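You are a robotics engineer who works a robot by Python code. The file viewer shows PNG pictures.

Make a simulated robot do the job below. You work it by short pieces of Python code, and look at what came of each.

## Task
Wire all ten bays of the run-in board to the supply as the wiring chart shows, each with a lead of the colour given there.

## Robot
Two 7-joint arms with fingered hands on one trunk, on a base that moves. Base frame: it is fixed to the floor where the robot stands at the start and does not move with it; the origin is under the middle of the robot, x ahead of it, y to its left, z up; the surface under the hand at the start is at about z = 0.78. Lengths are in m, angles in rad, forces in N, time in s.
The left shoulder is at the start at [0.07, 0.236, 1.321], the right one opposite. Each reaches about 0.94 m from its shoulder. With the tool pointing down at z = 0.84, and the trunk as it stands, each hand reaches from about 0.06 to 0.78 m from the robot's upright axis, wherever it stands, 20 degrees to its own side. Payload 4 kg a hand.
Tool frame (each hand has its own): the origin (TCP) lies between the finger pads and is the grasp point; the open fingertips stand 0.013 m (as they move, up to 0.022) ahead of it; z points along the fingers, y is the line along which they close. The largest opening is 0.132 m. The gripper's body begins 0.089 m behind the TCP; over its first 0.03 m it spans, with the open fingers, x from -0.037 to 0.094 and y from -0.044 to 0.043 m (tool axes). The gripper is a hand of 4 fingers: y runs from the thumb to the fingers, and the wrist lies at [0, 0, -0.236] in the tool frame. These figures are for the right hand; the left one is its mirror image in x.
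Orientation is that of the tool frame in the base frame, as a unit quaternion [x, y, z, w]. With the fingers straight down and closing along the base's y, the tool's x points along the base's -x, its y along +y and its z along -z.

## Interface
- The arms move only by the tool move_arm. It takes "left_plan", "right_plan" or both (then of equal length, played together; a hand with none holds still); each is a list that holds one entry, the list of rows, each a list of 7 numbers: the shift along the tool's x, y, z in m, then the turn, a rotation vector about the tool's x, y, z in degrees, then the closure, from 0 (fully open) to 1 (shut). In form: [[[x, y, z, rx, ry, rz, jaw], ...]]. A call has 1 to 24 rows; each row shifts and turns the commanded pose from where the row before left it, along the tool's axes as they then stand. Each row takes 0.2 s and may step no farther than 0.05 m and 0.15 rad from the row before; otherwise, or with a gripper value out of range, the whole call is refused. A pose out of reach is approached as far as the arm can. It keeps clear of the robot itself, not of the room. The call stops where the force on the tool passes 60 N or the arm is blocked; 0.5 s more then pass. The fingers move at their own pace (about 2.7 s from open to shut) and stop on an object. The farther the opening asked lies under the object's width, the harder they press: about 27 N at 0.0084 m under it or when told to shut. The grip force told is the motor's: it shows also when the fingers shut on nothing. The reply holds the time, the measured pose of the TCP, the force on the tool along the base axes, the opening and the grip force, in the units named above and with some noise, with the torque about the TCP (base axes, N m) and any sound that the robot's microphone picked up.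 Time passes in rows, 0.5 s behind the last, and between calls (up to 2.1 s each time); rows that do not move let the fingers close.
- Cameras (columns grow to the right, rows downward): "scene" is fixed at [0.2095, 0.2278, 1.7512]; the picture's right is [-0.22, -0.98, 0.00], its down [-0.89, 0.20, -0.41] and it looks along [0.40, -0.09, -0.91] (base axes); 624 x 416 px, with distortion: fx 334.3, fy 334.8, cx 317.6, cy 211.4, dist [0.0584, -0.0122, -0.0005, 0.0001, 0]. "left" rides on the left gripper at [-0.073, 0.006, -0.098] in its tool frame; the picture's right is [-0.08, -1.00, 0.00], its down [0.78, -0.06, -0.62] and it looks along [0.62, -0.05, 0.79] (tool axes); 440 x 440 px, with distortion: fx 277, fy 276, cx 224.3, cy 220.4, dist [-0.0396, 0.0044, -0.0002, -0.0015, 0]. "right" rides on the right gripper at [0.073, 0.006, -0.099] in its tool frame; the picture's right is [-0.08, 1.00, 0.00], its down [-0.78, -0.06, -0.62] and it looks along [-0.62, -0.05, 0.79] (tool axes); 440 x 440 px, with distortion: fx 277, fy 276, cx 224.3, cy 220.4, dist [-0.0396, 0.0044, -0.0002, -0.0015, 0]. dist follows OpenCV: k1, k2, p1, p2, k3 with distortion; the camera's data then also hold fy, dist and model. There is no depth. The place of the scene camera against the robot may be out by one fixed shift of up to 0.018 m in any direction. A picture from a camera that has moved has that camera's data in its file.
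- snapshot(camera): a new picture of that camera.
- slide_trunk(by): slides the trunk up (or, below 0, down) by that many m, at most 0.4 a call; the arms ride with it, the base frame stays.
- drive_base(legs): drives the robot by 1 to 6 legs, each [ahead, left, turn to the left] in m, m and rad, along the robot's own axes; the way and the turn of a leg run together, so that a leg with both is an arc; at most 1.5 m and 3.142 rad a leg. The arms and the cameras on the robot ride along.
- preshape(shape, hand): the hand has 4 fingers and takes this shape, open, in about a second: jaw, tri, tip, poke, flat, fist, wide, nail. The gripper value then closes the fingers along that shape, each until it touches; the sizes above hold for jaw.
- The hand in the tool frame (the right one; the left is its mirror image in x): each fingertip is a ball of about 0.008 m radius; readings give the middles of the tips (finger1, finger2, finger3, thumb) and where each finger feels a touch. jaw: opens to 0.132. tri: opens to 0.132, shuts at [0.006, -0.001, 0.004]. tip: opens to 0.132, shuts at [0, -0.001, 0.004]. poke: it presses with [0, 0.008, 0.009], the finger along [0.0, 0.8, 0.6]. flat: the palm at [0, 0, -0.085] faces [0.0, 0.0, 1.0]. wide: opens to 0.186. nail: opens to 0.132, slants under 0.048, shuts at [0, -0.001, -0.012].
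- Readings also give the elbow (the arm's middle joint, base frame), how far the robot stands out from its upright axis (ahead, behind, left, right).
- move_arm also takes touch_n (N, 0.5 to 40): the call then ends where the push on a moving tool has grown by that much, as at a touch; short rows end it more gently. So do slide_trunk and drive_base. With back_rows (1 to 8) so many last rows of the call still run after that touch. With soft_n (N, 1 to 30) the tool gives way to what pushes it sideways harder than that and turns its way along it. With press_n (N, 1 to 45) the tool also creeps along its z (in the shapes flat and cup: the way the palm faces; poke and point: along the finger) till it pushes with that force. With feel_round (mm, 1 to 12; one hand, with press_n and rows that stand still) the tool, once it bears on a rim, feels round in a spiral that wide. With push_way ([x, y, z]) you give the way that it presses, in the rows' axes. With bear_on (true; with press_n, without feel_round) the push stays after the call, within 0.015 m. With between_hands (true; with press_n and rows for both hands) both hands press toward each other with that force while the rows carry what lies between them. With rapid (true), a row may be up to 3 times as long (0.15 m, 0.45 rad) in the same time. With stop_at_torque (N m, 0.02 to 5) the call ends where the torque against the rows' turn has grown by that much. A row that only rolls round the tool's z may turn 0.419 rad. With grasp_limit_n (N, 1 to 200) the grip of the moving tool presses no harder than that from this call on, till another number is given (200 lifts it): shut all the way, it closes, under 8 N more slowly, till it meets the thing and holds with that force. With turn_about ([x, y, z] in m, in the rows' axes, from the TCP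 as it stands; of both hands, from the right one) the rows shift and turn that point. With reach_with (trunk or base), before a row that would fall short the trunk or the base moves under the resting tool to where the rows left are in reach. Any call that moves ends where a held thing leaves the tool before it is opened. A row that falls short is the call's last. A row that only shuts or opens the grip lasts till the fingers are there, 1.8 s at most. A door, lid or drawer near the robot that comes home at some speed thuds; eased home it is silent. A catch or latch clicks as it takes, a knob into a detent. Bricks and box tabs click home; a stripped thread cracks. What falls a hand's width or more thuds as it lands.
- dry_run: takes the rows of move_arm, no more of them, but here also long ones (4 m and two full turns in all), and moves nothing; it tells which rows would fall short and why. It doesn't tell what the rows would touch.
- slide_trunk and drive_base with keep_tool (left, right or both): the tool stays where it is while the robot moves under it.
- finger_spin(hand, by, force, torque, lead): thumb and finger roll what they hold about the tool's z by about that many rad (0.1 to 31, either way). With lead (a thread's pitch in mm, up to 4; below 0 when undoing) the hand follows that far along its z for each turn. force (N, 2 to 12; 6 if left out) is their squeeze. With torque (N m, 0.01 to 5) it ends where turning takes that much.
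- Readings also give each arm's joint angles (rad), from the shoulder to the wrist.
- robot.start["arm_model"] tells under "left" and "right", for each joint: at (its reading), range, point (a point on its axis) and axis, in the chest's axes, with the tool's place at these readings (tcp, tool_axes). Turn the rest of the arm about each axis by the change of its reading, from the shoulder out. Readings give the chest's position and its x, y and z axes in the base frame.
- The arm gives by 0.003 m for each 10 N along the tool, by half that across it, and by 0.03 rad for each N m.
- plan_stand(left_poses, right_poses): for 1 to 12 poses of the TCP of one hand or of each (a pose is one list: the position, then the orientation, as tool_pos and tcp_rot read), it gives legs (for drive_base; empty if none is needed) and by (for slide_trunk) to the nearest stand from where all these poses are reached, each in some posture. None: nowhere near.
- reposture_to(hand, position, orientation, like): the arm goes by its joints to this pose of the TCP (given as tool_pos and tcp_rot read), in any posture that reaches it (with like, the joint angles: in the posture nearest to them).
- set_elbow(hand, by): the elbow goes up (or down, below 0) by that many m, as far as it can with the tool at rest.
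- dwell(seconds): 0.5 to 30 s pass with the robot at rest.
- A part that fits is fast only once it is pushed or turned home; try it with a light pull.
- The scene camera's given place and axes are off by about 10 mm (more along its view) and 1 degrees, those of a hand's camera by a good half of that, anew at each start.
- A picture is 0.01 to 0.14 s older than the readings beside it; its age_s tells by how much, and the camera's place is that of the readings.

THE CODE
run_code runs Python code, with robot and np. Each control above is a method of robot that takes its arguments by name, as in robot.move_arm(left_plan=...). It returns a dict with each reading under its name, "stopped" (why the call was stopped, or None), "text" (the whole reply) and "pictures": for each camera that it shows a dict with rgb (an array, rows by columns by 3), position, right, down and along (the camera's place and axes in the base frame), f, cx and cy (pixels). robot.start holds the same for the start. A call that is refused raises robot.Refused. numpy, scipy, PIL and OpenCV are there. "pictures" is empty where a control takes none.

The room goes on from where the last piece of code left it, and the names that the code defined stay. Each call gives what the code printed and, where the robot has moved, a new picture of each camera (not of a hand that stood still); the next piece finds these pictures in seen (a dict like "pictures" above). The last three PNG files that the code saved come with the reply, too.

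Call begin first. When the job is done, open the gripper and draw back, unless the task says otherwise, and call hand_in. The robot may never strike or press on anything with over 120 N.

Request:
begin()

```text
The code runs in /workdir/runs/start0.
time_s: 0.0
left_tool_pos: [0.5031, 0.4017, 1.0991]
left_tcp_rot: [0.0, 1.0, 0.0, 0.0]
left_wrist_force: [-0.4, -0.4, -0.3]
left_ft_torque: [0.03, -0.01, 0.04]
left_width: 0.1317
left_finger_force: 0.0
left_shape: jaw
left_fingertips: [[-0.0219, 0.0729, 0.0054], [0.0002, 0.0744, 0.005], [0.0228, 0.0743, 0.0051], [0.0, -0.0763, 0.0041]]
left_joint angles: [-0.539, 2.421, 0.26, 1.861, -0.915, 0.541, -2.309]
left_elbow: [0.232, 0.4591, 1.535]
right_tool_pos: [0.5465, -0.104, 1.1106]
right_tcp_rot: [-0.001, 1.0, 0.0, -0.001]
right_wrist_force: [0.5, -0.1, 1.2]
right_ft_torque: [0.0, 0.0, 0.0]
right_width: 0.1319
right_finger_force: 0.0
right_shape: jaw
right_fingertips: [[0.0231, 0.0744, 0.0053], [0.0004, 0.0736, 0.0053], [-0.023, 0.0749, 0.0052], [0.0003, -0.0744, 0.0045]]
right_joint angles: [1.974, 0.393, -1.833, 1.628, -1.449, 0.363, 1.21]
right_elbow: [0.3804, -0.3416, 1.4451]
trunk travel left (down, up): [-0.8, 0.14]
robot x, y, heading: [-0.001, 0.0003, -0.001]
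stands out: [0.603, 0.288, 0.542, 0.413]
chest position: [0.0053, 0.0014, 1.3207]
chest axes: [[1.0, 0.0, -0.0037], [0.0, 1.0, -0.001], [0.0037, 0.001, 1.0]]
at 0 s; pictures: scene, right, left
```

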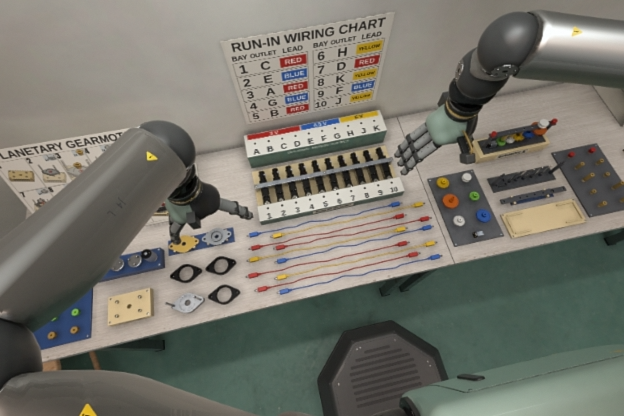

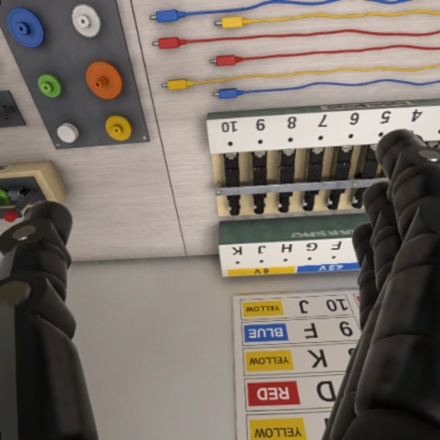

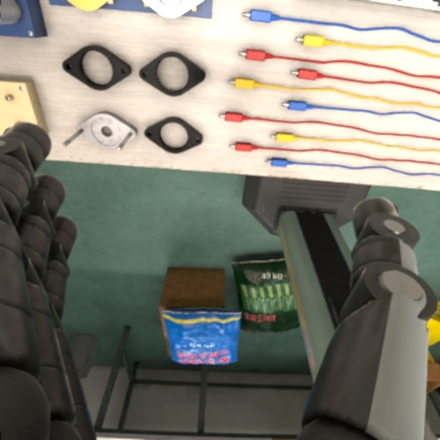

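```python
import numpy as np, cv2, json
from PIL import Image
print(robot.start.keys())
for k,p in robot.start['pictures'].items():
    print(k,{a:(b if a!='rgb' else b.shape) for a,b in p.items()})
print(robot.start['arm_model'])
def save(img,name,box=None,s=3):
    im=Image.fromarray(img)
    if box: im=im.crop(box)
    im=im.resize((int(im.width*s),int(im.height*s)),Image.BICUBIC)
    im.save(name)
p=robot.start['pictures']
save(p['scene']['rgb'],'a.png',(200,0,460,310),4)
save(p['right']['rgb'][::-1,::-1].copy(),'b.png',None,2.5)
save(p['left']['rgb'],'c.png',None,2.5)
import time
print([m for m in dir(robot) if not m.startswith('_')])
```

```text
dict_keys(['stopped', 'text', 'time_s', 'left_tool_pos', 'left_tcp_rot', 'left_wrist_force', 'left_ft_torque', 'left_width', 'left_finger_force', 'left_shape', 'left_fingertips', 'left_joint angles', 'left_elbow', 'right_tool_pos', 'right_tcp_rot', 'right_wrist_force', 'right_ft_torque', 'right_width', 'right_finger_force', 'right_shape', 'right_fingertips', 'right_joint angles', 'right_elbow', 'trunk travel left (down, up)', 'robot x, y, heading', 'stands out', 'chest position', 'chest axes', 'pictures', 'arm_model'])
scene {'position': array([0.2095, 0.2278, 1.7512]), 'right': array([-0.2197, -0.9756,  0.    ]), 'down': array([-0.8898,  0.2004, -0.41  ]), 'along': array([ 0.4   , -0.0901, -0.9121]), 'f': 334.3, 'cx': 317.6, 'cy': 211.4, 'fy': 334.8, 'dist': array([ 0.0584, -0.0122, -0.0005,  0.0001,  0.    ]), 'model': 'radial', 'age_s': 0.103, 'rgb': (416, 624, 3)}
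right {'position': array([ 0.474 , -0.0989,  1.2098]), 'right': array([ 0.08  ,  0.9968, -0.0011]), 'down': array([ 0.7846, -0.0622,  0.6169]), 'along': array([ 0.6148, -0.0503, -0.7871]), 'f': 277.0, 'cx': 224.3, 'cy': 220.4, 'fy': 276.0, 'dist': array([-0.0396,  0.0044, -0.0002, -0.0015,  0.    ]), 'model': 'radial', 'age_s': 0.11, 'rgb': (440, 440, 3)}
left {'position': array([0.5767, 0.4077, 1.1962]), 'right': array([ 7.670e-02, -9.971e-01,  5.000e-04]), 'down': array([-0.7842, -0.06  ,  0.6175]), 'along': array([-0.6157, -0.0477, -0.7866]), 'f': 277.0, 'cx': 224.3, 'cy': 220.4, 'fy': 276.0, 'dist': array([-0.0396,  0.0044, -0.0002, -0.0015,  0.    ]), 'model': 'radial', 'age_s': 0.097, 'rgb': (440, 440, 3)}
{'left': {'at': [-0.53983, 2.42112, 0.25988, 1.85965, -0.91455, 0.54175, -2.30977], 'range': [[-1.15192, 2.96706], [-0.40143, 2.56563], [-2.56563, 2.56563], [0.03491, 2.51327], [-1.46608, 1.46608], [-2.00713, 2.00713], [-3.00197, 3.00197]], 'point': [[0.0651, 0.161, 0.0007], [0.0651, 0.2342, 0.0008], [0.1051, 0.3029, 0.0681], [0.2273, 0.4571, 0.2145], [0.4628, 0.3708, 0.0857], [0.4931, 0.3982, 0.0187], [0.4935, 0.3983, -0.0363]], 'axis': [[0.0, -1.0, -0.001], [0.8597, 0.0005, -0.5108], [-0.3839, -0.6591, -0.6467], [-0.1047, 0.727, -0.6787], [-0.6293, -0.5768, -0.5208], [-0.674, 0.7387, -0.0037], [-0.007, -0.0013, 1.0]], 'slides': [False, False, False, False, False, False, False], 'tcp': [0.4948, 0.3985, -0.2176], 'tool_axes': [[-1.0, -0.0006, -0.007], [-0.0006, 1.0, 0.0013], [0.007, 0.0013, -1.0]]}, 'right': {'at': [1.97484, 0.39287, -1.83347, 1.62909, -1.44793, 0.36268, 1.20986], 'range': [[-1.15192, 2.96706], [-0.40143, 2.56563], [-2.56563, 2.56563], [0.03491, 2.51327], [-1.46608, 1.46608], [-2.00713, 2.00713], [-3.00197, 3.00197]], 'point': [[0.0651, -0.1635,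 0.0004], [0.0651, -0.2368, 0.0003], [0.1535, -0.2767, 0.0384], [0.3736, -0.3419, 0.1245], [0.5109, -0.0965, 0.1044], [0.5374, -0.1063, 0.0312], [0.5377, -0.1063, -0.0238]], 'axis': [[0.0, -1.0, -0.001], [0.3965, 0.0009, -0.918], [0.8481, -0.3832, 0.3659], [-0.2916, 0.239, 0.9262], [0.8724, -0.3306, 0.36], [0.3535, 0.9354, 0.0023], [0.006, 0.0002, -1.0]], 'slides': [False, False, False, False, False, False, False], 'tcp': [0.5388, -0.1063, -0.2051], 'tool_axes': [[-1.0, 0.0004, -0.006], [0.0004, 1.0, 0.0002], [0.006, 0.0002, -1.0]]}}
['Refused', 'start']
at 0 s; pictures: a.png, b.png, c.png
```

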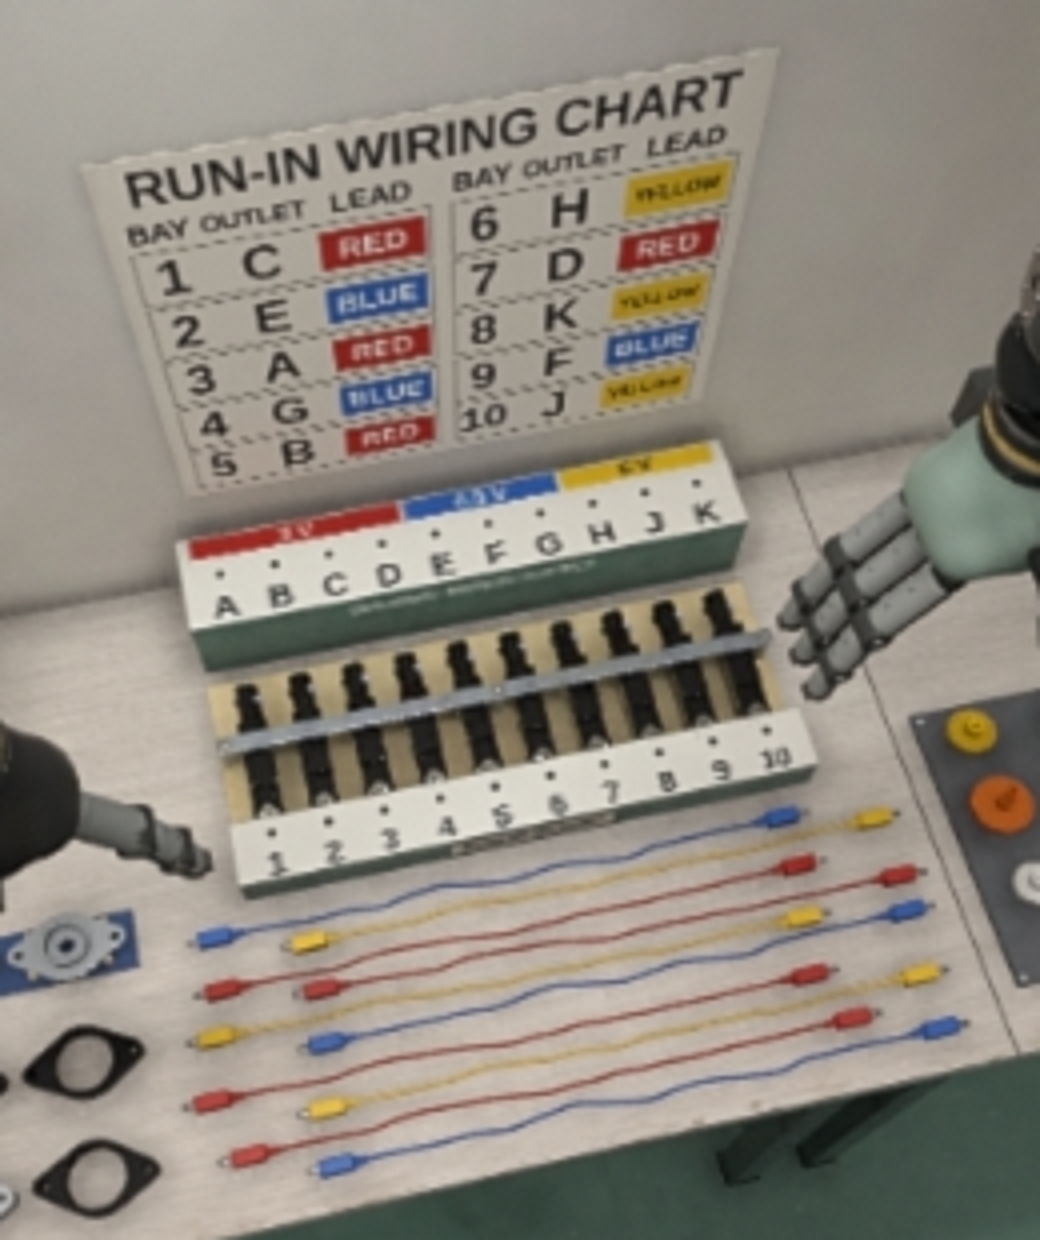

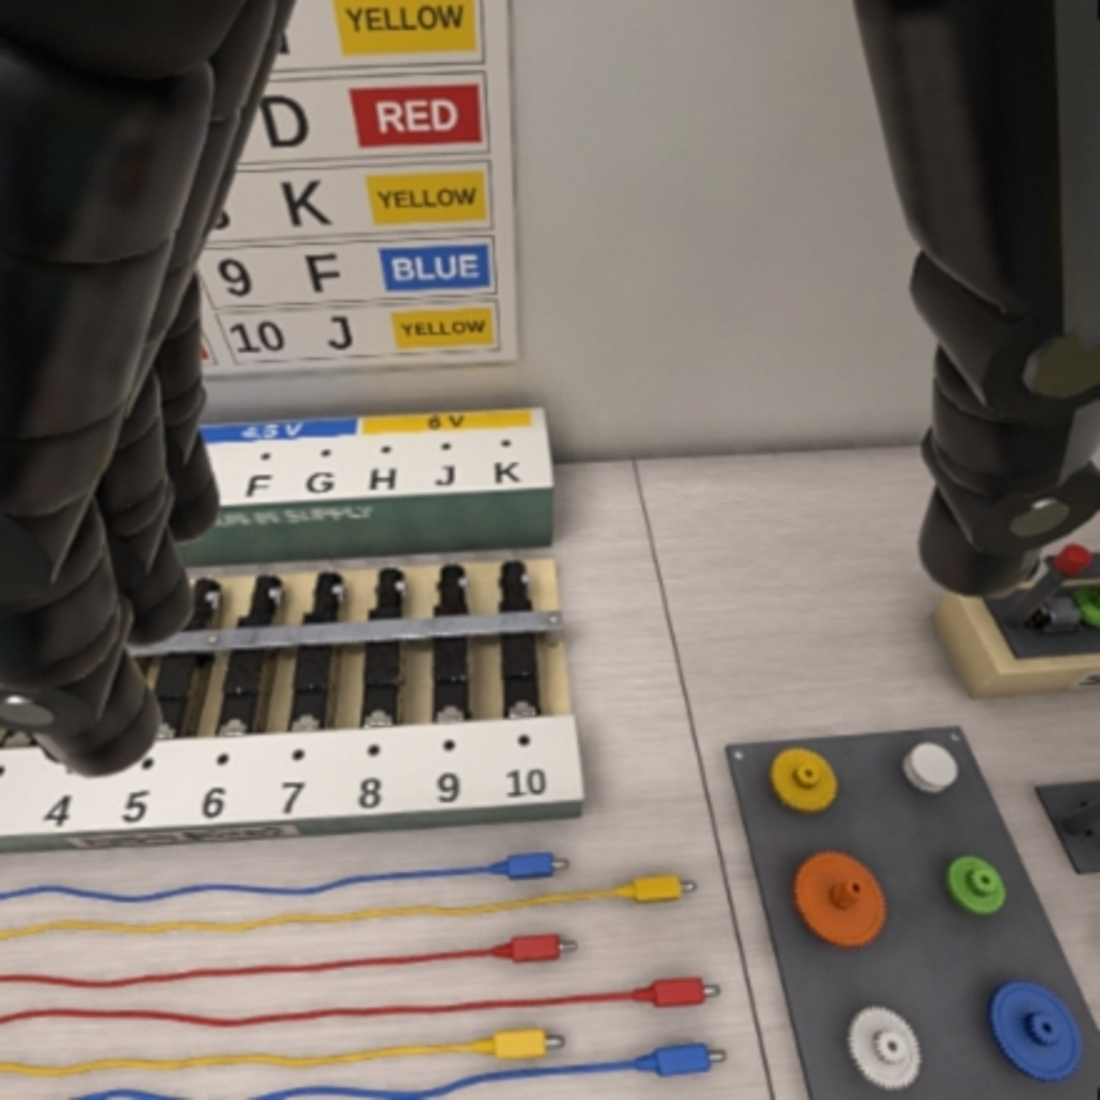

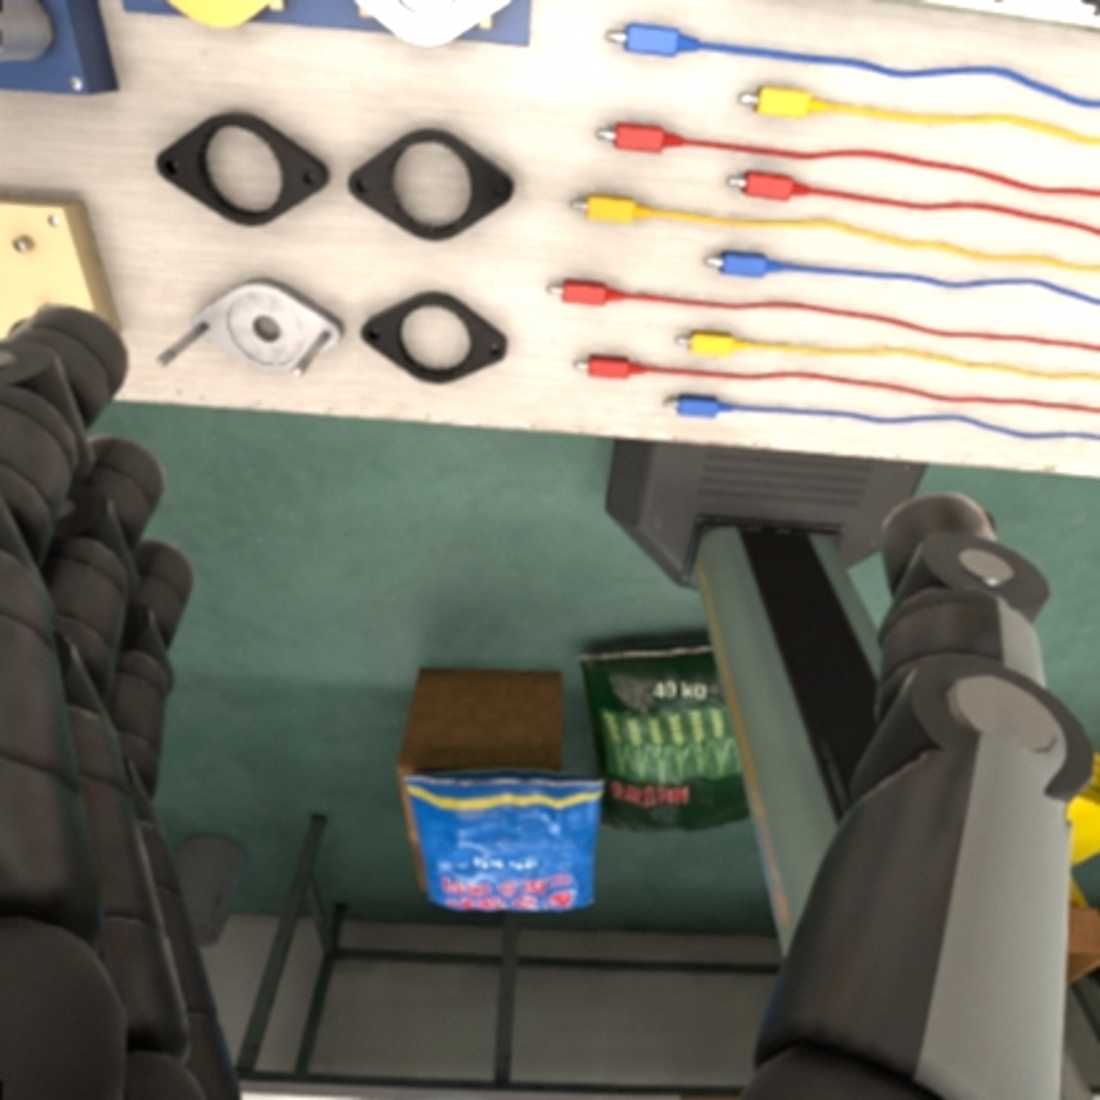

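```python
from scipy.spatial.transform import Rotation as Rot
np.set_printoptions(precision=4,suppress=True,linewidth=160)
def Kmat(p): return np.array([[p['f'],0,p['cx']],[0,p['fy'],p['cy']],[0,0,1.]])
def Rcam(p): return np.array([p['right'],p['down'],p['along']],float).T
def ray(p,uv):
    n=cv2.undistortPoints(np.array([[uv]],float),Kmat(p),np.array(p['dist'],float))[0,0]
    d=Rcam(p)@np.array([n[0],n[1],1.]); return np.array(p['position'],float),d/np.linalg.norm(d)
def onz(p,uv,z):
    o,d=ray(p,uv); return o+d*(z-o[2])/d[2]
def proj(p,X):
    X=np.atleast_2d(np.array(X,float)); c=(X-p['position'])@Rcam(p)
    uv,_=cv2.projectPoints(c,np.zeros(3),np.zeros(3),Kmat(p),np.array(p['dist'],float)); return uv[:,0]
def tri(obs):
    A=np.zeros((3,3));b=np.zeros(3)
    for p,uv in obs:
        o,d=ray(p,uv);M=np.eye(3)-np.outer(d,d);A+=M;b+=M@o
    X=np.linalg.solve(A,b)
    return X,[proj(p,X)[0]-uv for p,uv in obs]
P0=robot.start['pictures']
S=lambda u,v:(200+(u+.5)/4-.5,(v+.5)/4-.5)
Rr=lambda u,v:(439-((u+.5)/2.5-.5),439-((v+.5)/2.5-.5))
L=lambda u,v:((u+.5)/2.5-.5,(v+.5)/2.5-.5)
for nm,a,b in [('10',(767,731),(524,740)),('6',(551,776),(222,759)),('K',(697,483),(506,443)),('F',(488,523),(265,456)),('blueR',(782,817),(530,865)),('yelR',(873,820),(657,888))]:
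    print(nm,tri([(P0['scene'],S(*a)),(P0['right'],Rr(*b))]))
for nm,a,b in [('blueL',(215,938),(650,40)),('blueL last',(337,1166),(697,405))]:
    print(nm,tri([(P0['scene'],S(*a)),(P0['left'],L(*b))]))
for nm,a in [('1',(271,832)),('A',(220,573)),('wall',(790,470)),('edge',(1015,1053)),('edge',(260,1235))]:
    print(nm,onz(P0['scene'],S(*a),0.78),onz(P0['scene'],S(*a),0.82))
```

```text
10 (array([ 0.6331, -0.1014,  0.8568]), [array([1.622 , 3.8028]), array([2.3778, 9.1044])])
6 (array([0.6397, 0.0657, 0.8423]), [array([1.163 , 3.7116]), array([0.6831, 8.5724])])
K (array([ 0.8832, -0.1129,  0.8393]), [array([-1.5176,  3.5886]), array([-2.8433,  5.6306])])
F (array([0.8666, 0.0687, 0.8578]), [array([-0.6911,  4.0493]), array([-1.9411,  6.6552])])
blueR (array([ 0.5695, -0.0976,  0.8449]), [array([2.4173, 2.816 ]), array([4.3846, 8.0839])])
yelR (array([ 0.5462, -0.1534,  0.8694]), [array([2.6073, 1.7781]), array([5.7373, 6.0607])])
blueL (array([0.5813, 0.3523, 0.8151]), [array([-4.4772,  3.6649]), array([14.2741, -7.1107])])
blueL last (array([0.3998, 0.2948, 0.8074]), [array([-4.9003,  3.6869]), array([10.6269, -3.1365])])
1 [0.6836 0.2856 0.78  ] [0.664  0.2832 0.82  ]
A [0.9391 0.2888 0.78  ] [0.909  0.2863 0.82  ]
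wall [ 0.9361 -0.2304  0.78  ] [ 0.9061 -0.2116  0.82  ]
edge [ 0.3851 -0.2224  0.78  ] [ 0.3779 -0.2039  0.82  ]
edge [0.3776 0.3422 0.78  ] [0.3707 0.3375 0.82  ]
at 0 s; pictures: none, as the robot has not moved
```

```python
import pickle
ST=dict(robot.start)
JAW={'left':0.0,'right':0.0}
def upd(r):
    global ST
    ST.update({k:v for k,v in r.items() if k!='pictures'})
    return r
def pose(h,r=None):
    r=r or ST
    return np.array(r[h+'_tool_pos'],float),Rot.from_quat(r[h+'_tcp_rot'])
def rows_to(p0,R0,p1,R1,jaw,step=0.04,astep=0.12,nmin=1):
    d=np.array(p1)-p0; rv=(R0.inv()*R1).as_rotvec()
    n=int(max(nmin,np.ceil(np.linalg.norm(d)/step),np.ceil(np.linalg.norm(rv)/astep)))
    rows=[];R=R0
    for i in range(n):
        rows.append(list(R.inv().apply(d/n))+list(np.degrees(rv/n))+[jaw])
        R=R*Rot.from_rotvec(rv/n)
    return [[float(x) for x in r] for r in rows]
def mv(h,rows,**kw):
    r=upd(robot.move_arm(**{h+'_plan':[rows]},**kw)); JAW[h]=rows[-1][6]; return r
def setjaw(h,j,n=1,**kw):
    return mv(h,[[0,0,0,0,0,0,float(j)]]*n,**kw)
for sh in ['tip','nail']:
    r=upd(robot.preshape(shape=sh,hand='right'))
    print(sh,r['right_width'],r['right_fingertips'])
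    for j in [0.5,0.75,0.85,0.92]:
        r=setjaw('right',j,2)
        print(j,r['right_width'],r['right_fingertips'],r['right_tool_pos'],r['right_tcp_rot'])
    save(r['pictures']['right']['rgb'][::-1,::-1].copy(),sh+'.png',None,2)
    if sh=='tip': sc1=r['pictures']['scene']['rgb']
print(r['text'])
save(np.hstack([sc1[40:200,370:520],r['pictures']['scene']['rgb'][40:200,370:520]]),'s.png',None,4)
```

```text
tip 0.132 [[0.0229, 0.101, -0.0115], [0.0004, 0.0736, 0.0053], [-0.0239, 0.1007, -0.0111], [-0.0007, -0.0757, 0.0037]]
0.5 0.0651 [[0.0227, 0.1029, -0.0118], [0.0005, 0.0404, 0.0053], [-0.0231, 0.1032, -0.0113], [0.0, -0.0425, 0.0035]] [0.5476, -0.1049, 1.1127] [-0.001, 1.0, 0.0, -0.001]
0.75 0.0319 [[0.023, 0.0953, -0.0072], [-0.0003, 0.0243, 0.0043], [-0.0228, 0.0952, -0.0065], [-0.0003, -0.0258, 0.0035]] [0.5475, -0.1049, 1.1127] [-0.001, 1.0, -0.001, -0.001]
0.85 0.0203 [[0.0229, 0.0991, -0.0098], [-0.0004, 0.0178, 0.0051], [-0.0235, 0.0995, -0.0102], [-0.0008, -0.0195, 0.0038]] [0.5475, -0.1049, 1.1127] [-0.001, 1.0, -0.001, -0.001]
0.92 0.0086 [[0.0228, 0.1025, -0.0125], [-0.0001, 0.0112, 0.0048], [-0.0233, 0.1015, -0.0117], [0.0005, -0.0132, 0.0035]] [0.5475, -0.1049, 1.1127] [-0.001, 1.0, -0.001, -0.001]
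Traceback (most recent call last):
  File "code3", line 30, in <module>
    save(r['pictures']['right']['rgb'][::-1,::-1].copy(),sh+'.png',None,2)
         ~~~~~~~~~~~~~^^^^^^^^^
KeyError: 'right'
at 8 s; pictures: scene, right
```

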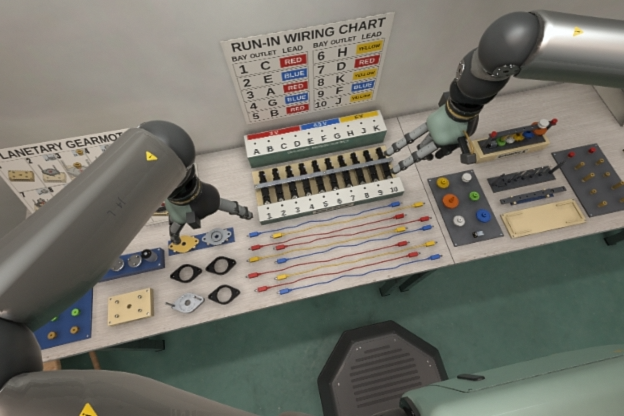

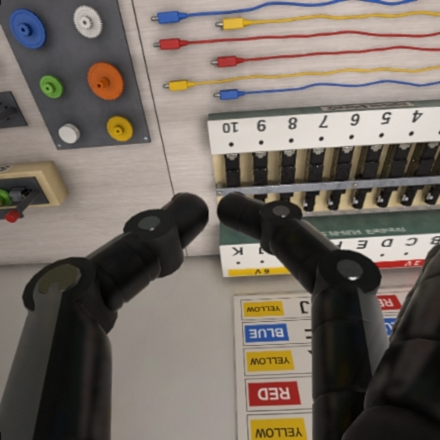

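```python
def snap(c):
    r=robot.snapshot(camera=c); upd(r); p=r['pictures'][c]
    p=dict(p); p['cam']=c
    if c!='scene' and c+'_tool_pos' in r: p['tp']=np.array(r[c+'_tool_pos']); p['tq']=np.array(r[c+'_tcp_rot'])
    return p
r=robot.snapshot(camera='right'); print(r.keys()); print(r['text'])
r=upd(robot.preshape(shape='nail',hand='right'))
print(r['right_width'],r['right_fingertips'])
ims=[]
for j in [0.5,0.7,0.8,0.85,0.92]:
    r=setjaw('right',j,2)
    print(j,r['right_width'],r['right_fingertips'],r['right_tool_pos'],r['right_tcp_rot'])
    ims.append(snap('right')['rgb'][::-1,::-1])
print(r['text'])
save(np.hstack(ims[1::2]+ims[-1:]),'a.png',None,1.2)
```

```text
dict_keys(['stopped', 'text', 'taken', 'pictures'])
taken
0.1316 [[0.0229, 0.1031, -0.0118], [-0.0002, 0.0732, 0.0062], [-0.023, 0.1033, -0.0123], [-0.0003, -0.0731, 0.0053]]
0.5 0.0675 [[0.0231, 0.0995, -0.0094], [0.0003, 0.035, 0.0007], [-0.0224, 0.1005, -0.0102], [0.0, -0.0396, 0.0021]] [0.5475, -0.1049, 1.1127] [-0.001, 1.0, -0.001, -0.001]
0.7 0.04 [[0.0225, 0.0989, -0.0093], [-0.0002, 0.0277, -0.0108], [-0.0228, 0.0987, -0.0094], [0.0014, -0.0306, -0.0125]] [0.5475, -0.1049, 1.1127] [-0.001, 1.0, -0.001, -0.001]
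0.8 0.025 [[0.0233, 0.0972, -0.0088], [-0.0004, 0.0209, -0.0108], [-0.0232, 0.0983, -0.0081], [-0.0003, -0.0231, -0.012]] [0.5475, -0.1049, 1.1127] [-0.001, 1.0, -0.001, -0.001]
0.85 0.0186 [[0.0233, 0.0972, -0.0088], [0.0, 0.017, -0.0119], [-0.0232, 0.0983, -0.0081], [-0.0002, -0.019, -0.0139]] [0.5475, -0.1049, 1.1127] [-0.001, 1.0, -0.001, -0.001]
0.92 0.0101 [[0.0232, 0.1017, -0.0119], [-0.0004, 0.0126, -0.0111], [-0.0227, 0.1024, -0.0115], [-0.0002, -0.0157, -0.0125]] [0.5475, -0.1049, 1.1127] [-0.001, 1.0, -0.001, -0.001]
time_s: 16.9
left_tool_pos: [0.5032, 0.402, 1.0989]
left_tcp_rot: [0.0, 1.0, -0.001, -0.001]
left_wrist_force: [-1.2, 0.2, 0.4]
left_mean force: [-0.34, -0.16, 0.24]
left_ft_torque: [0.03, 0.0, -0.04]
left_width: 0.1317
left_finger_force: 0.1
left_shape: jaw
left_fingertips: [[-0.0219, 0.0729, 0.0054], [0.0002, 0.0744, 0.005], [0.0228, 0.0743, 0.0051], [0.0, -0.0763, 0.0041]]
left_joint angles: [-0.541, 2.421, 0.26, 1.857, -0.915, 0.543, -2.311]
left_elbow: [0.2351, 0.4597, 1.5338]
right_tool_pos: [0.5475, -0.1049, 1.1127]
right_tcp_rot: [-0.001, 1.0, -0.001, -0.001]
right_wrist_force: [0.2, 0.1, -0.7]
right_mean force: [-0.04, 0.06, 0.2]
right_ft_torque: [-0.04, -0.04, -0.04]
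right_width: 0.0101
right_finger_force: 0.0
right_shape: nail
right_fingertips: [[0.0232, 0.1017, -0.0119], [-0.0004, 0.0126, -0.0111], [-0.0227, 0.1024, -0.0115], [-0.0002, -0.0157, -0.0125]]
right_joint angles: [1.976, 0.396, -1.833, 1.634, -1.45, 0.363, 1.211]
right_elbow: [0.3793, -0.3412, 1.4426]
right joints allow a turn about the tool's z of: [1.745, -4.538]
trunk travel left (down, up): [-0.8, 0.14]
robot x, y, heading: [-0.001, 0.0003, -0.001]
stands out: [0.603, 0.288, 0.542, 0.414]
chest position: [0.0053, 0.0014, 1.3207]
chest axes: [[1.0, 0.0, -0.0037], [0.0, 1.0, -0.001], [0.0037, 0.001, 1.0]]
at 17 s; pictures: scene, a.png
```

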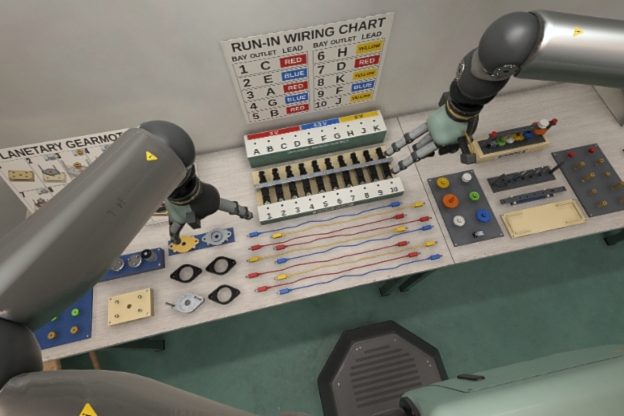

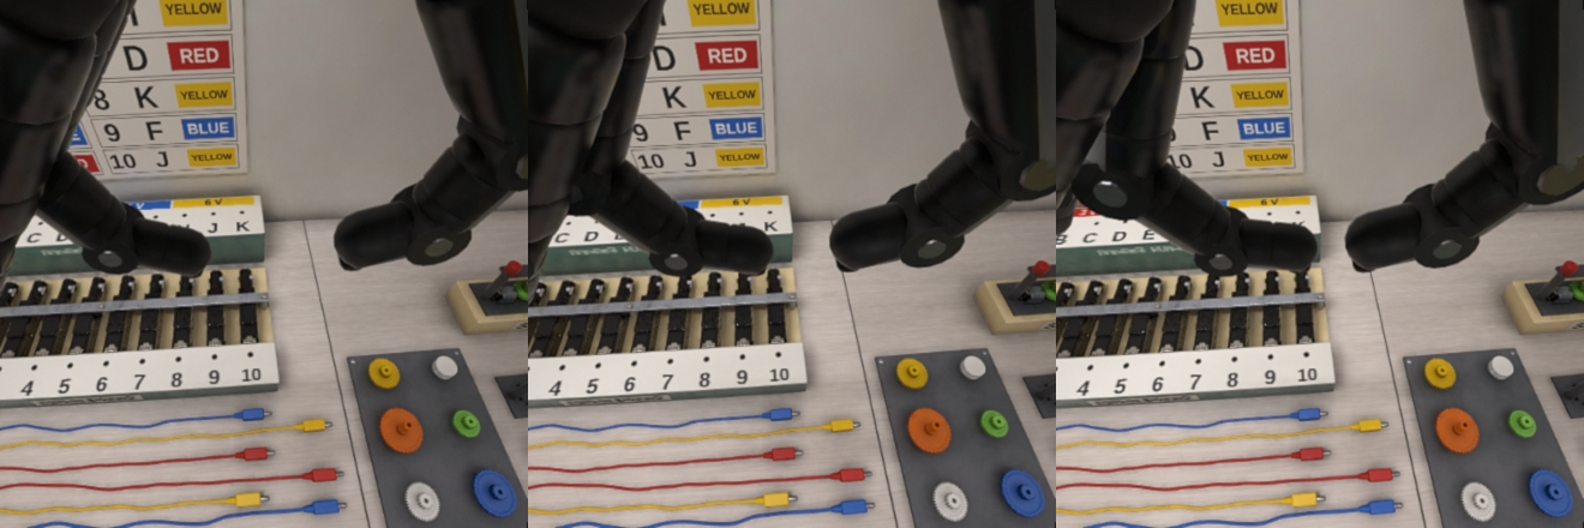

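```python
def snap(c):
    r=robot.snapshot(camera=c); p=dict(r['pictures'][c]); p['cam']=c
    if c!='scene': p['tp'],p['tR']=pose(c)
    return p
def ori(h,yaw=0,tilt=0,roll=0):
    # yaw about base z (0: camera on the robot's side); tilt>0: fingers swing toward the camera side; roll about the tool x
    R0=Rot.from_quat([0,1,0,0] if h=='right' else [1,0,0,0]); s=1 if h=='right' else -1
    return Rot.from_euler('z',yaw,degrees=True)*R0*Rot.from_euler('y',s*tilt,degrees=True)*Rot.from_euler('x',roll,degrees=True)
def goto(h,p,R=None,jaw=None,step=0.04,astep=0.12,fix=True,verbose=True,**kw):
    p=np.array(p,float); p0,R0=pose(h)
    if R is None: R=R0
    j=JAW[h] if jaw is None else jaw
    rows=rows_to(p0,R0,p,R,j,step,astep)
    for i in range(0,len(rows),24):
        r=mv(h,rows[i:i+24],**kw)
        if r['stopped']: 
            print('STOPPED',r['stopped']); return r
    p0,R0=pose(h); e=np.linalg.norm(p0-p); ea=(R0.inv()*R).magnitude()
    if fix and (0.0008<e<0.01 or 0.008<ea<0.05) and e<0.01 and ea<0.05:
        r=mv(h,rows_to(p0,R0,p,R,j),**kw)
        p0,R0=pose(h); e=np.linalg.norm(p0-p); ea=(R0.inv()*R).magnitude()
    if verbose or e>0.003 or ea>0.03: print(h,'at',p0,'err %.4f %.3f'%(e,ea),'q',ST[h+'_joint angles'],'F',ST[h+'_wrist_force'])
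    return r
def dry(h,p,R,frm=None):
    p0,R0=pose(h)
    rows=rows_to(p0,R0,np.array(p,float),R,JAW[h],0.3,0.8)
    r=robot.dry_run(**{h+'_plan':[rows]}); return r['text']
upd(robot.preshape(shape='tip',hand='right')); JAW['right']=0
upd(robot.preshape(shape='tip',hand='left')); JAW['left']=0
print(dry('right',[0.62,0.05,1.0],ori('right',0,15)))
print(dry('left',[0.5,0.45,1.1],ori('left',-90,0)))
print(dry('left',[0.5,0.45,1.1],ori('left',90,0)))
print(ori('left',180,0).as_quat())
V={'right':[],'left':[]}
V['right'].append(snap('right'))
goto('right',[0.62,0.05,1.0],ori('right',0,15))
V['right'].append(snap('right'))
save(V['right'][-1]['rgb'][::-1,::-1].copy(),'a.png',None,2.5)
```

```text
right hand would fall short: row 1 (row 1: joint 3 at its end (1 is at the shoulder); short by 0.025 m and 0.035 rad; another posture of the arm reaches the last pose; with reach_with the robot looks for a place from which the rows are in reach)
right fingertips at the last pose, as now bent (base frame): [[0.6, 0.153, 1.017], [0.618, 0.124, 0.995], [0.644, 0.153, 1.005], [0.618, -0.026, 0.997]]
every row is in reach
left fingertips at the last pose, as now bent (base frame): [[0.397, 0.47, 1.111], [0.424, 0.447, 1.095], [0.397, 0.424, 1.111], [0.574, 0.448, 1.097]]
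left hand would fall short: row 2 (row 2: joint 2, 7 at its end (1 is at the shoulder); short by 0.027 m and 0.82 rad; another posture of the arm reaches the last pose; with reach_with the robot looks for a place from which the rows are in reach)
left fingertips at the last pose, as now bent (base frame): [[0.599, 0.425, 1.112], [0.572, 0.448, 1.096], [0.599, 0.471, 1.112], [0.422, 0.447, 1.096]]
[0. 1. 0. 0.]
right at [0.6099 0.0305 1.0152] err 0.0267 0.033 q [1.798, -0.342, -2.522, 0.672, -1.124, 1.112, 1.068] F [0.2, -0.6, -0.8]
at 21 s; pictures: scene, right, a.png
```

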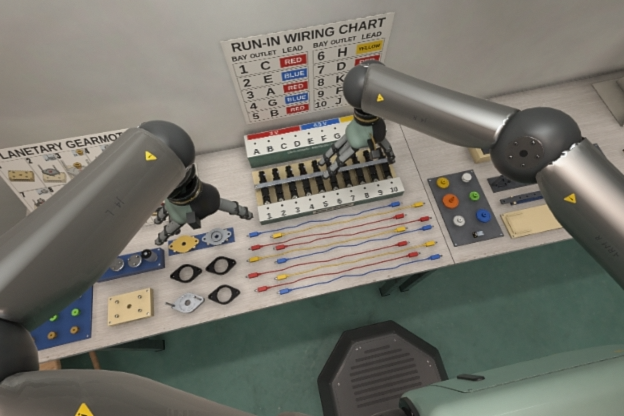

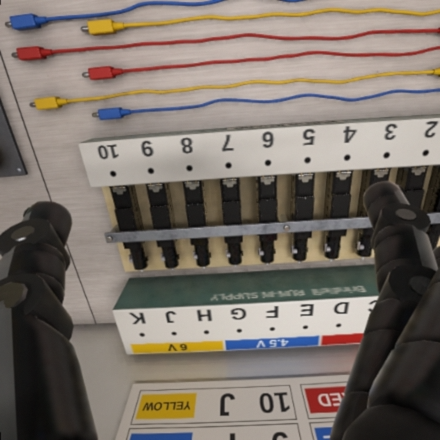

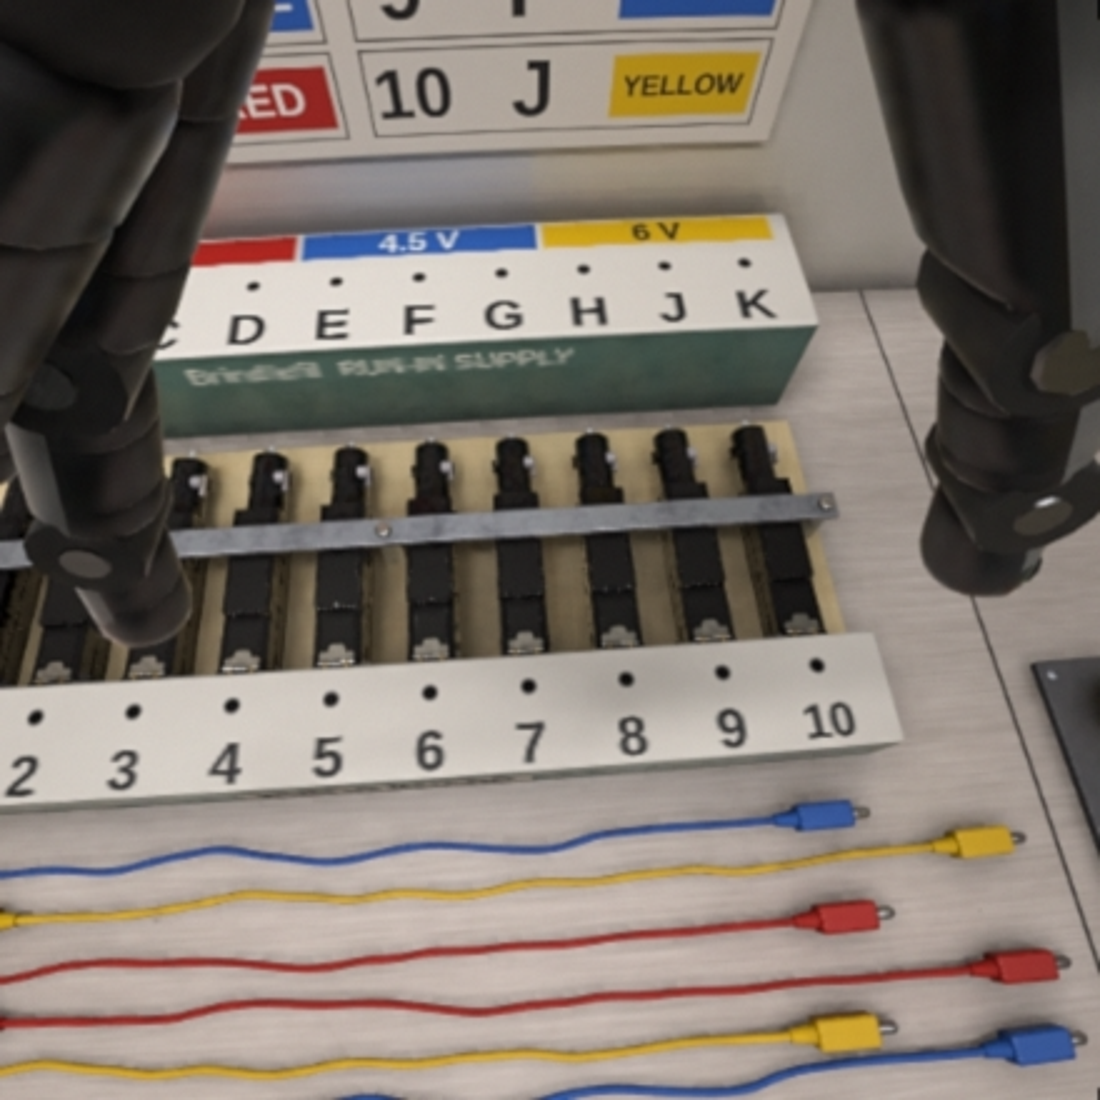

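```python
from scipy.optimize import least_squares
AM=robot.start['arm_model']
def chest(r=None):
    r=r or ST
    return np.array(r['chest position'],float),np.array(r['chest axes'],float).T
def rodr(a,t):
    K=np.array([[0,-a[2],a[1]],[a[2],0,-a[0]],[-a[1],a[0],0]]); return np.eye(3)+np.sin(t)*K+(1-np.cos(t))*K@K
AMn={h:dict(at=np.array(m['at']),rng=np.array(m['range']),pt=np.array(m['point']),ax=np.array([np.array(a)/np.linalg.norm(a) for a in m['axis']]),tcp=np.array(m['tcp']),R=Rot.from_matrix(np.array(m['tool_axes']).T).as_matrix()) for h,m in AM.items()}
def fk(h,q,ch=None,full=False):
    m=AMn[h]; c,C=ch or chest()
    R=C.copy(); t=c.copy(); pts=[];axs=[]
    for i in range(7):
        pts.append(R@m['pt'][i]+t); axs.append(R@m['ax'][i])
        Ri=rodr(m['ax'][i],q[i]-m['at'][i]); t=t+R@(m['pt'][i]-Ri@m['pt'][i]); R=R@Ri
    p=R@m['tcp']+t; Rt=R@m['R']
    if full: return p,Rt,np.array(pts),np.array(axs)
    return p,Rt
for h in ['left','right']:
    p,R,pts,_=fk(h,ST[h+'_joint angles'],full=True); print(p,ST[h+'_tool_pos'],Rot.from_matrix(R).as_quat(),ST[h+'_tcp_rot'],pts[3],ST[h+'_elbow'])
def ik(h,p,R,q0,ch=None,it=60,center=0.3):
    m=AMn[h]; lo,hi=m['rng'][:,0]+0.03,m['rng'][:,1]-0.03; q=np.clip(np.array(q0,float),lo,hi); Rm=R.as_matrix(); mid=(lo+hi)/2; half=(hi-lo)/2
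    for k in range(it):
        pp,RR,pts,axs=fk(h,q,ch,True)
        e=np.r_[p-pp,0.3*Rot.from_matrix(Rm@RR.T).as_rotvec()]
        J=np.vstack([np.cross(axs,pp-pts).T,0.3*axs.T])
        Jp=J.T@np.linalg.inv(J@J.T+1e-4*np.eye(6))
        g=-((q-mid)/half)**5*center*(k<it-10)
        dq=Jp@e+(np.eye(7)-Jp@J)@g
        n=np.abs(dq).max()
        if n>0.3: dq*=0.3/n
        q=np.clip(q+dq,lo,hi)
    pp,RR=fk(h,q,ch)
    err=np.linalg.norm(p-pp)+0.3*Rot.from_matrix(Rm@RR.T).magnitude()
    return q,err,np.minimum(q-m['rng'][:,0],m['rng'][:,1]-q).min()
def iks(h,p,R,ch=None,n=12,seed=0):
    rs=np.random.RandomState(seed); m=AMn[h]; out=[]
    for i in range(n):
        q,e,mg=ik(h,np.array(p,float),R,rs.uniform(m['rng'][:,0],m['rng'][:,1]),ch)
        if e<0.002 and not any(np.abs(q-o[0]).max()<0.4 for o in out): out.append((q,mg,fk(h,q,ch,True)[2][3]))
    return sorted(out,key=lambda o:-o[1])
t=time.time()
for h,p,R in [('right',[0.66,0.0,0.84],ori('right',0,-40)),('right',[0.45,0.33,0.79],ori('right',-90,45)),('left',[0.66,0.2,0.84],ori('left',0,-40)),('left',[0.45,-0.13,0.79],ori('left',90,45))]:
    for dz in [0,-0.15]:
        print(h,p,dz)
        for o in iks(h,p,R,(np.array([0.08,0.1,1.32+dz]),np.eye(3))): print('   ',o[0].round(2),round(o[1],2),o[2].round(2))
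print(time.time()-t)
print(robot.plan_stand(right_poses=[[0.88,0.1,0.88]+list(ori('right',0,-40).as_quat())]))
```

```text
[0.4987 0.3996 1.1012] [0.5029, 0.4014, 1.0992] [-0.0003  1.      0.      0.0016] [0.0, 1.0, -0.001, -0.001] [0.2336 0.4599 1.5351] [0.2334, 0.4598, 1.5348]
[0.6066 0.0287 1.0174] [0.6099, 0.0305, 1.0152] [ 0.0014  0.9937  0.0024 -0.1116] [0.001, 0.993, 0.002, -0.114] [ 0.3885 -0.1006  1.3704] [0.3888, -0.1013, 1.3694]
right [0.66, 0.0, 0.84] 0
    [ 0.87  0.6  -1.44  1.77 -0.59 -1.12  0.43] 0.75 [ 0.38 -0.31  1.13]
    [ 0.59  0.58 -1.14  1.78 -0.35 -1.19 -0.03] 0.73 [ 0.33 -0.3   1.07]
    [ 0.13  0.21 -0.67  1.77  0.5  -1.16 -1.36] 0.61 [ 0.21 -0.19  0.98]
right [0.66, 0.0, 0.84] -0.15
    [ 0.27  0.19 -0.42  2.05 -0.5  -1.6  -0.62] 0.41 [ 0.27 -0.19  0.85]
    [ 0.41  0.35 -0.83  2.05  0.64 -1.6  -1.33] 0.4 [ 0.3  -0.24  0.87]
    [ 1.64  0.48 -1.91  2.   -1.2  -0.76  1.47] 0.26 [ 0.47 -0.27  1.18]
right [0.45, 0.33, 0.79] 0
    [ 0.33  0.04 -0.91  1.41 -0.87 -0.6   1.85] 0.44 [ 0.28 -0.12  1.  ]
right [0.45, 0.33, 0.79] -0.15
    [ 0.67  0.11 -1.07  1.75 -1.12 -0.58  2.54] 0.35 [ 0.37 -0.15  0.91]
    [ 1.09  0.2  -1.56  1.8  -0.74 -0.35  2.81] 0.19 [ 0.45 -0.18  1.01]
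    [ 1.73 -0.06 -2.3   1.84 -0.04 -0.19 -2.97] 0.03 [ 0.49 -0.09  1.21]
left [0.66, 0.2, 0.84] 0
    [ 0.86  0.61 -1.44  1.77 -0.58 -1.12  0.42] 0.74 [0.38 0.51 1.13]
    [ 0.58  0.58 -1.14  1.79 -0.34 -1.19 -0.04] 0.73 [0.32 0.5  1.07]
    [ 0.12  0.21 -0.66  1.78  0.5  -1.15 -1.37] 0.61 [0.21 0.39 0.98]
left [0.66, 0.2, 0.84] -0.15
    [ 0.27  0.19 -0.41  2.06 -0.5  -1.6  -0.62] 0.41 [0.26 0.39 0.85]
    [ 0.4   0.35 -0.81  2.05  0.63 -1.6  -1.33] 0.41 [0.3  0.43 0.87]
    [ 1.64  0.49 -1.9   2.   -1.2  -0.76  1.46] 0.26 [0.47 0.47 1.18]
left [0.45, -0.13, 0.79] 0
    [ 0.33  0.04 -0.91  1.41 -0.87 -0.6   1.85] 0.44 [0.28 0.32 1.  ]
left [0.45, -0.13, 0.79] -0.15
    [ 0.67  0.12 -1.07  1.76 -1.12 -0.57  2.54] 0.35 [0.37 0.35 0.91]
    [ 1.09  0.21 -1.56  1.81 -0.74 -0.35  2.81] 0.19 [0.45 0.38 1.01]
    [ 1.74 -0.05 -2.31  1.85 -0.03 -0.19 -2.97] 0.03 [0.49 0.29 1.21]
3.399738073348999
{'stopped': None, 'text': 'legs: [[0.15, 0.15, 0.0]]\nby: -0.1', 'legs': [[0.15, 0.15, 0.0]], 'by': -0.1, 'pictures': {}}
at 21 s; pictures: scene
```

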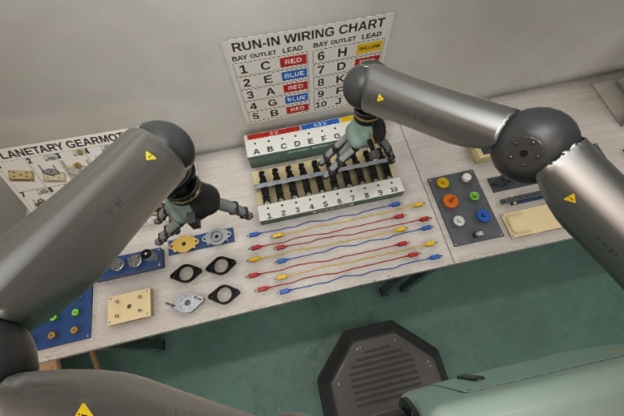

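```python
for uv in [(383,293),(403,290),(345,330),(395,320),(437,347),(158,347),(605,243)]:
    print(uv,onz(P0['scene'],uv,0.0),onz(P0['scene'],uv,0.2))
def repost(h,p,R,like=None):
    kw={} if like is None else dict(like=[float(x) for x in like])
    r=upd(robot.reposture_to(hand=h,position=[float(x) for x in p],orientation=[float(x) for x in R.as_quat()],**kw))
    print(h,'reposture',r['stopped'],r[h+'_tool_pos'],r[h+'_joint angles'],r[h+'_elbow']); return r
for h,p in [('right',[0.55,-0.12,1.06]),('left',[0.55,0.36,1.08])]:
    sol=iks(h,p,ori(h,0,-10))
    for o in sol: print(h,o[0].round(2),round(o[1],2),o[2].round(2))
goto('right',[0.55,-0.12,1.08],ori('right',0,-10))
```

```text
(383, 293) [ 0.4545 -0.1727  0.    ] [ 0.4265 -0.127   0.2   ]
(403, 290) [ 0.447  -0.2778  0.    ] [ 0.4199 -0.22    0.2   ]
(345, 330) [0.324  0.0637 0.    ] [0.3109 0.0824 0.2   ]
(395, 320) [ 0.3157 -0.1908  0.    ] [ 0.3036 -0.143   0.2   ]
(437, 347) [ 0.1568 -0.3474  0.    ] [ 0.1628 -0.2817  0.2   ]
(158, 347) [0.4527 0.9548 0.    ] [0.4249 0.8718 0.2   ]
(605, 243) [ 0.4604 -1.3989  0.    ] [ 0.4317 -1.2131  0.2   ]
left [-0.71  2.34  0.51  1.87 -0.94  0.29  0.9 ] 0.23 [0.26 0.48 1.5 ]
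left [ 2.05  1.01 -2.03  1.81 -1.35  0.11  0.77] 0.12 [0.26 0.52 1.41]
left [ 2.25 -0.32  2.3   1.87  0.91  0.3   1.67] 0.08 [0.35 0.15 1.52]
right at [ 0.5513 -0.118   1.08  ] err 0.0024 0.008 q [2.112, 0.436, -2.08, 1.862, -1.143, 0.222, 1.388] F [0.1, 0.1, 0.0]
at 24 s; pictures: scene, right
```

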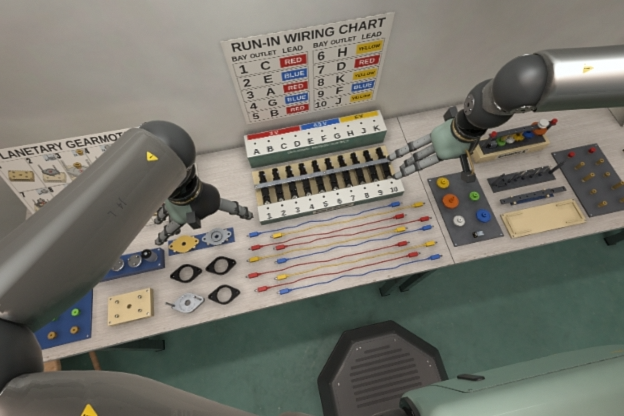

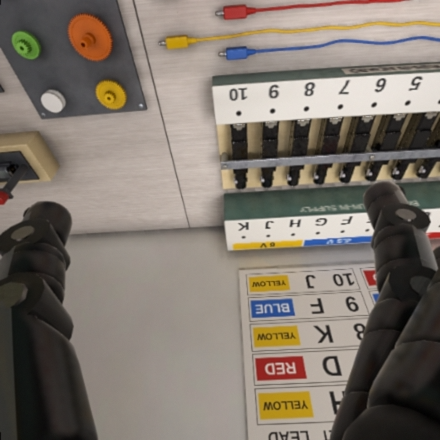

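```python
V['right'].append(snap('right'))
p=[0.58,0.33,1.06]
for o in iks('left',p,ori('left',0,-25)): print(o[0].round(2),round(o[1],2),o[2].round(2))
try:
    repost('left',p,ori('left',0,-25),like=[1.8,0.7,-1.9,1.9,-1.1,-0.2,1.1])
except robot.Refused as e: print(e)
r=upd(robot.drive_base(legs=[[0.10,0.09,0.0]])); print(r['text'])
```

```text
[-0.76  2.28  0.52  2.01 -0.79 -0.06  0.99] 0.28 [0.25 0.49 1.48]
[ 1.8   1.1  -1.77  1.96 -1.24 -0.23  0.83] 0.22 [0.25 0.53 1.36]
left reposture None [0.5807, 0.3305, 1.0591] [2.026, 1.066, -2.059, 1.988, -1.133, -0.176, 0.881] [0.2469, 0.5293, 1.3899]
time_s: 32.8
left_tool_pos: [0.6794, 0.4214, 1.0605]
left_tcp_rot: [0.977, 0.001, 0.215, 0.001]
left_wrist_force: [0.7, 0.9, -0.2]
left_ft_torque: [0.02, -0.02, -0.02]
left_width: 0.1318
left_finger_force: 0.1
left_shape: tip
left_fingertips: [[-0.0232, 0.1018, -0.0112], [0.0002, 0.0744, 0.005], [0.0232, 0.1029, -0.0117], [0.0, -0.0763, 0.0041]]
left_joint angles: [2.028, 1.072, -2.059, 1.995, -1.133, -0.182, 0.885]
left_elbow: [0.3473, 0.6207, 1.3895]
right_tool_pos: [0.6493, -0.0256, 1.0806]
right_tcp_rot: [-0.002, 0.997, 0.001, 0.084]
right_wrist_force: [0.2, -1.1, 0.2]
right_ft_torque: [-0.03, 0.02, 0.06]
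right_width: 0.1314
right_finger_force: 0.0
right_shape: tip
right_fingertips: [[0.0232, 0.1028, -0.0123], [-0.0003, 0.0746, 0.0047], [-0.0234, 0.1035, -0.0123], [-0.0005, -0.0767, 0.0028]]
right_joint angles: [2.117, 0.431, -2.091, 1.864, -1.133, 0.225, 1.391]
right_elbow: [0.4576, -0.2666, 1.4756]
trunk travel left (down, up): [-0.8, 0.14]
robot x, y, heading: [0.0991, 0.0893, -0.003]
stands out: [0.608, 0.288, 0.609, 0.429]
chest position: [0.1064, 0.0927, 1.3202]
chest axes: [[1.0, 0.0004, -0.0041], [-0.0004, 1.0, -0.0014], [0.0041, 0.0014, 1.0]]
at 33 s; pictures: scene, right, left
```

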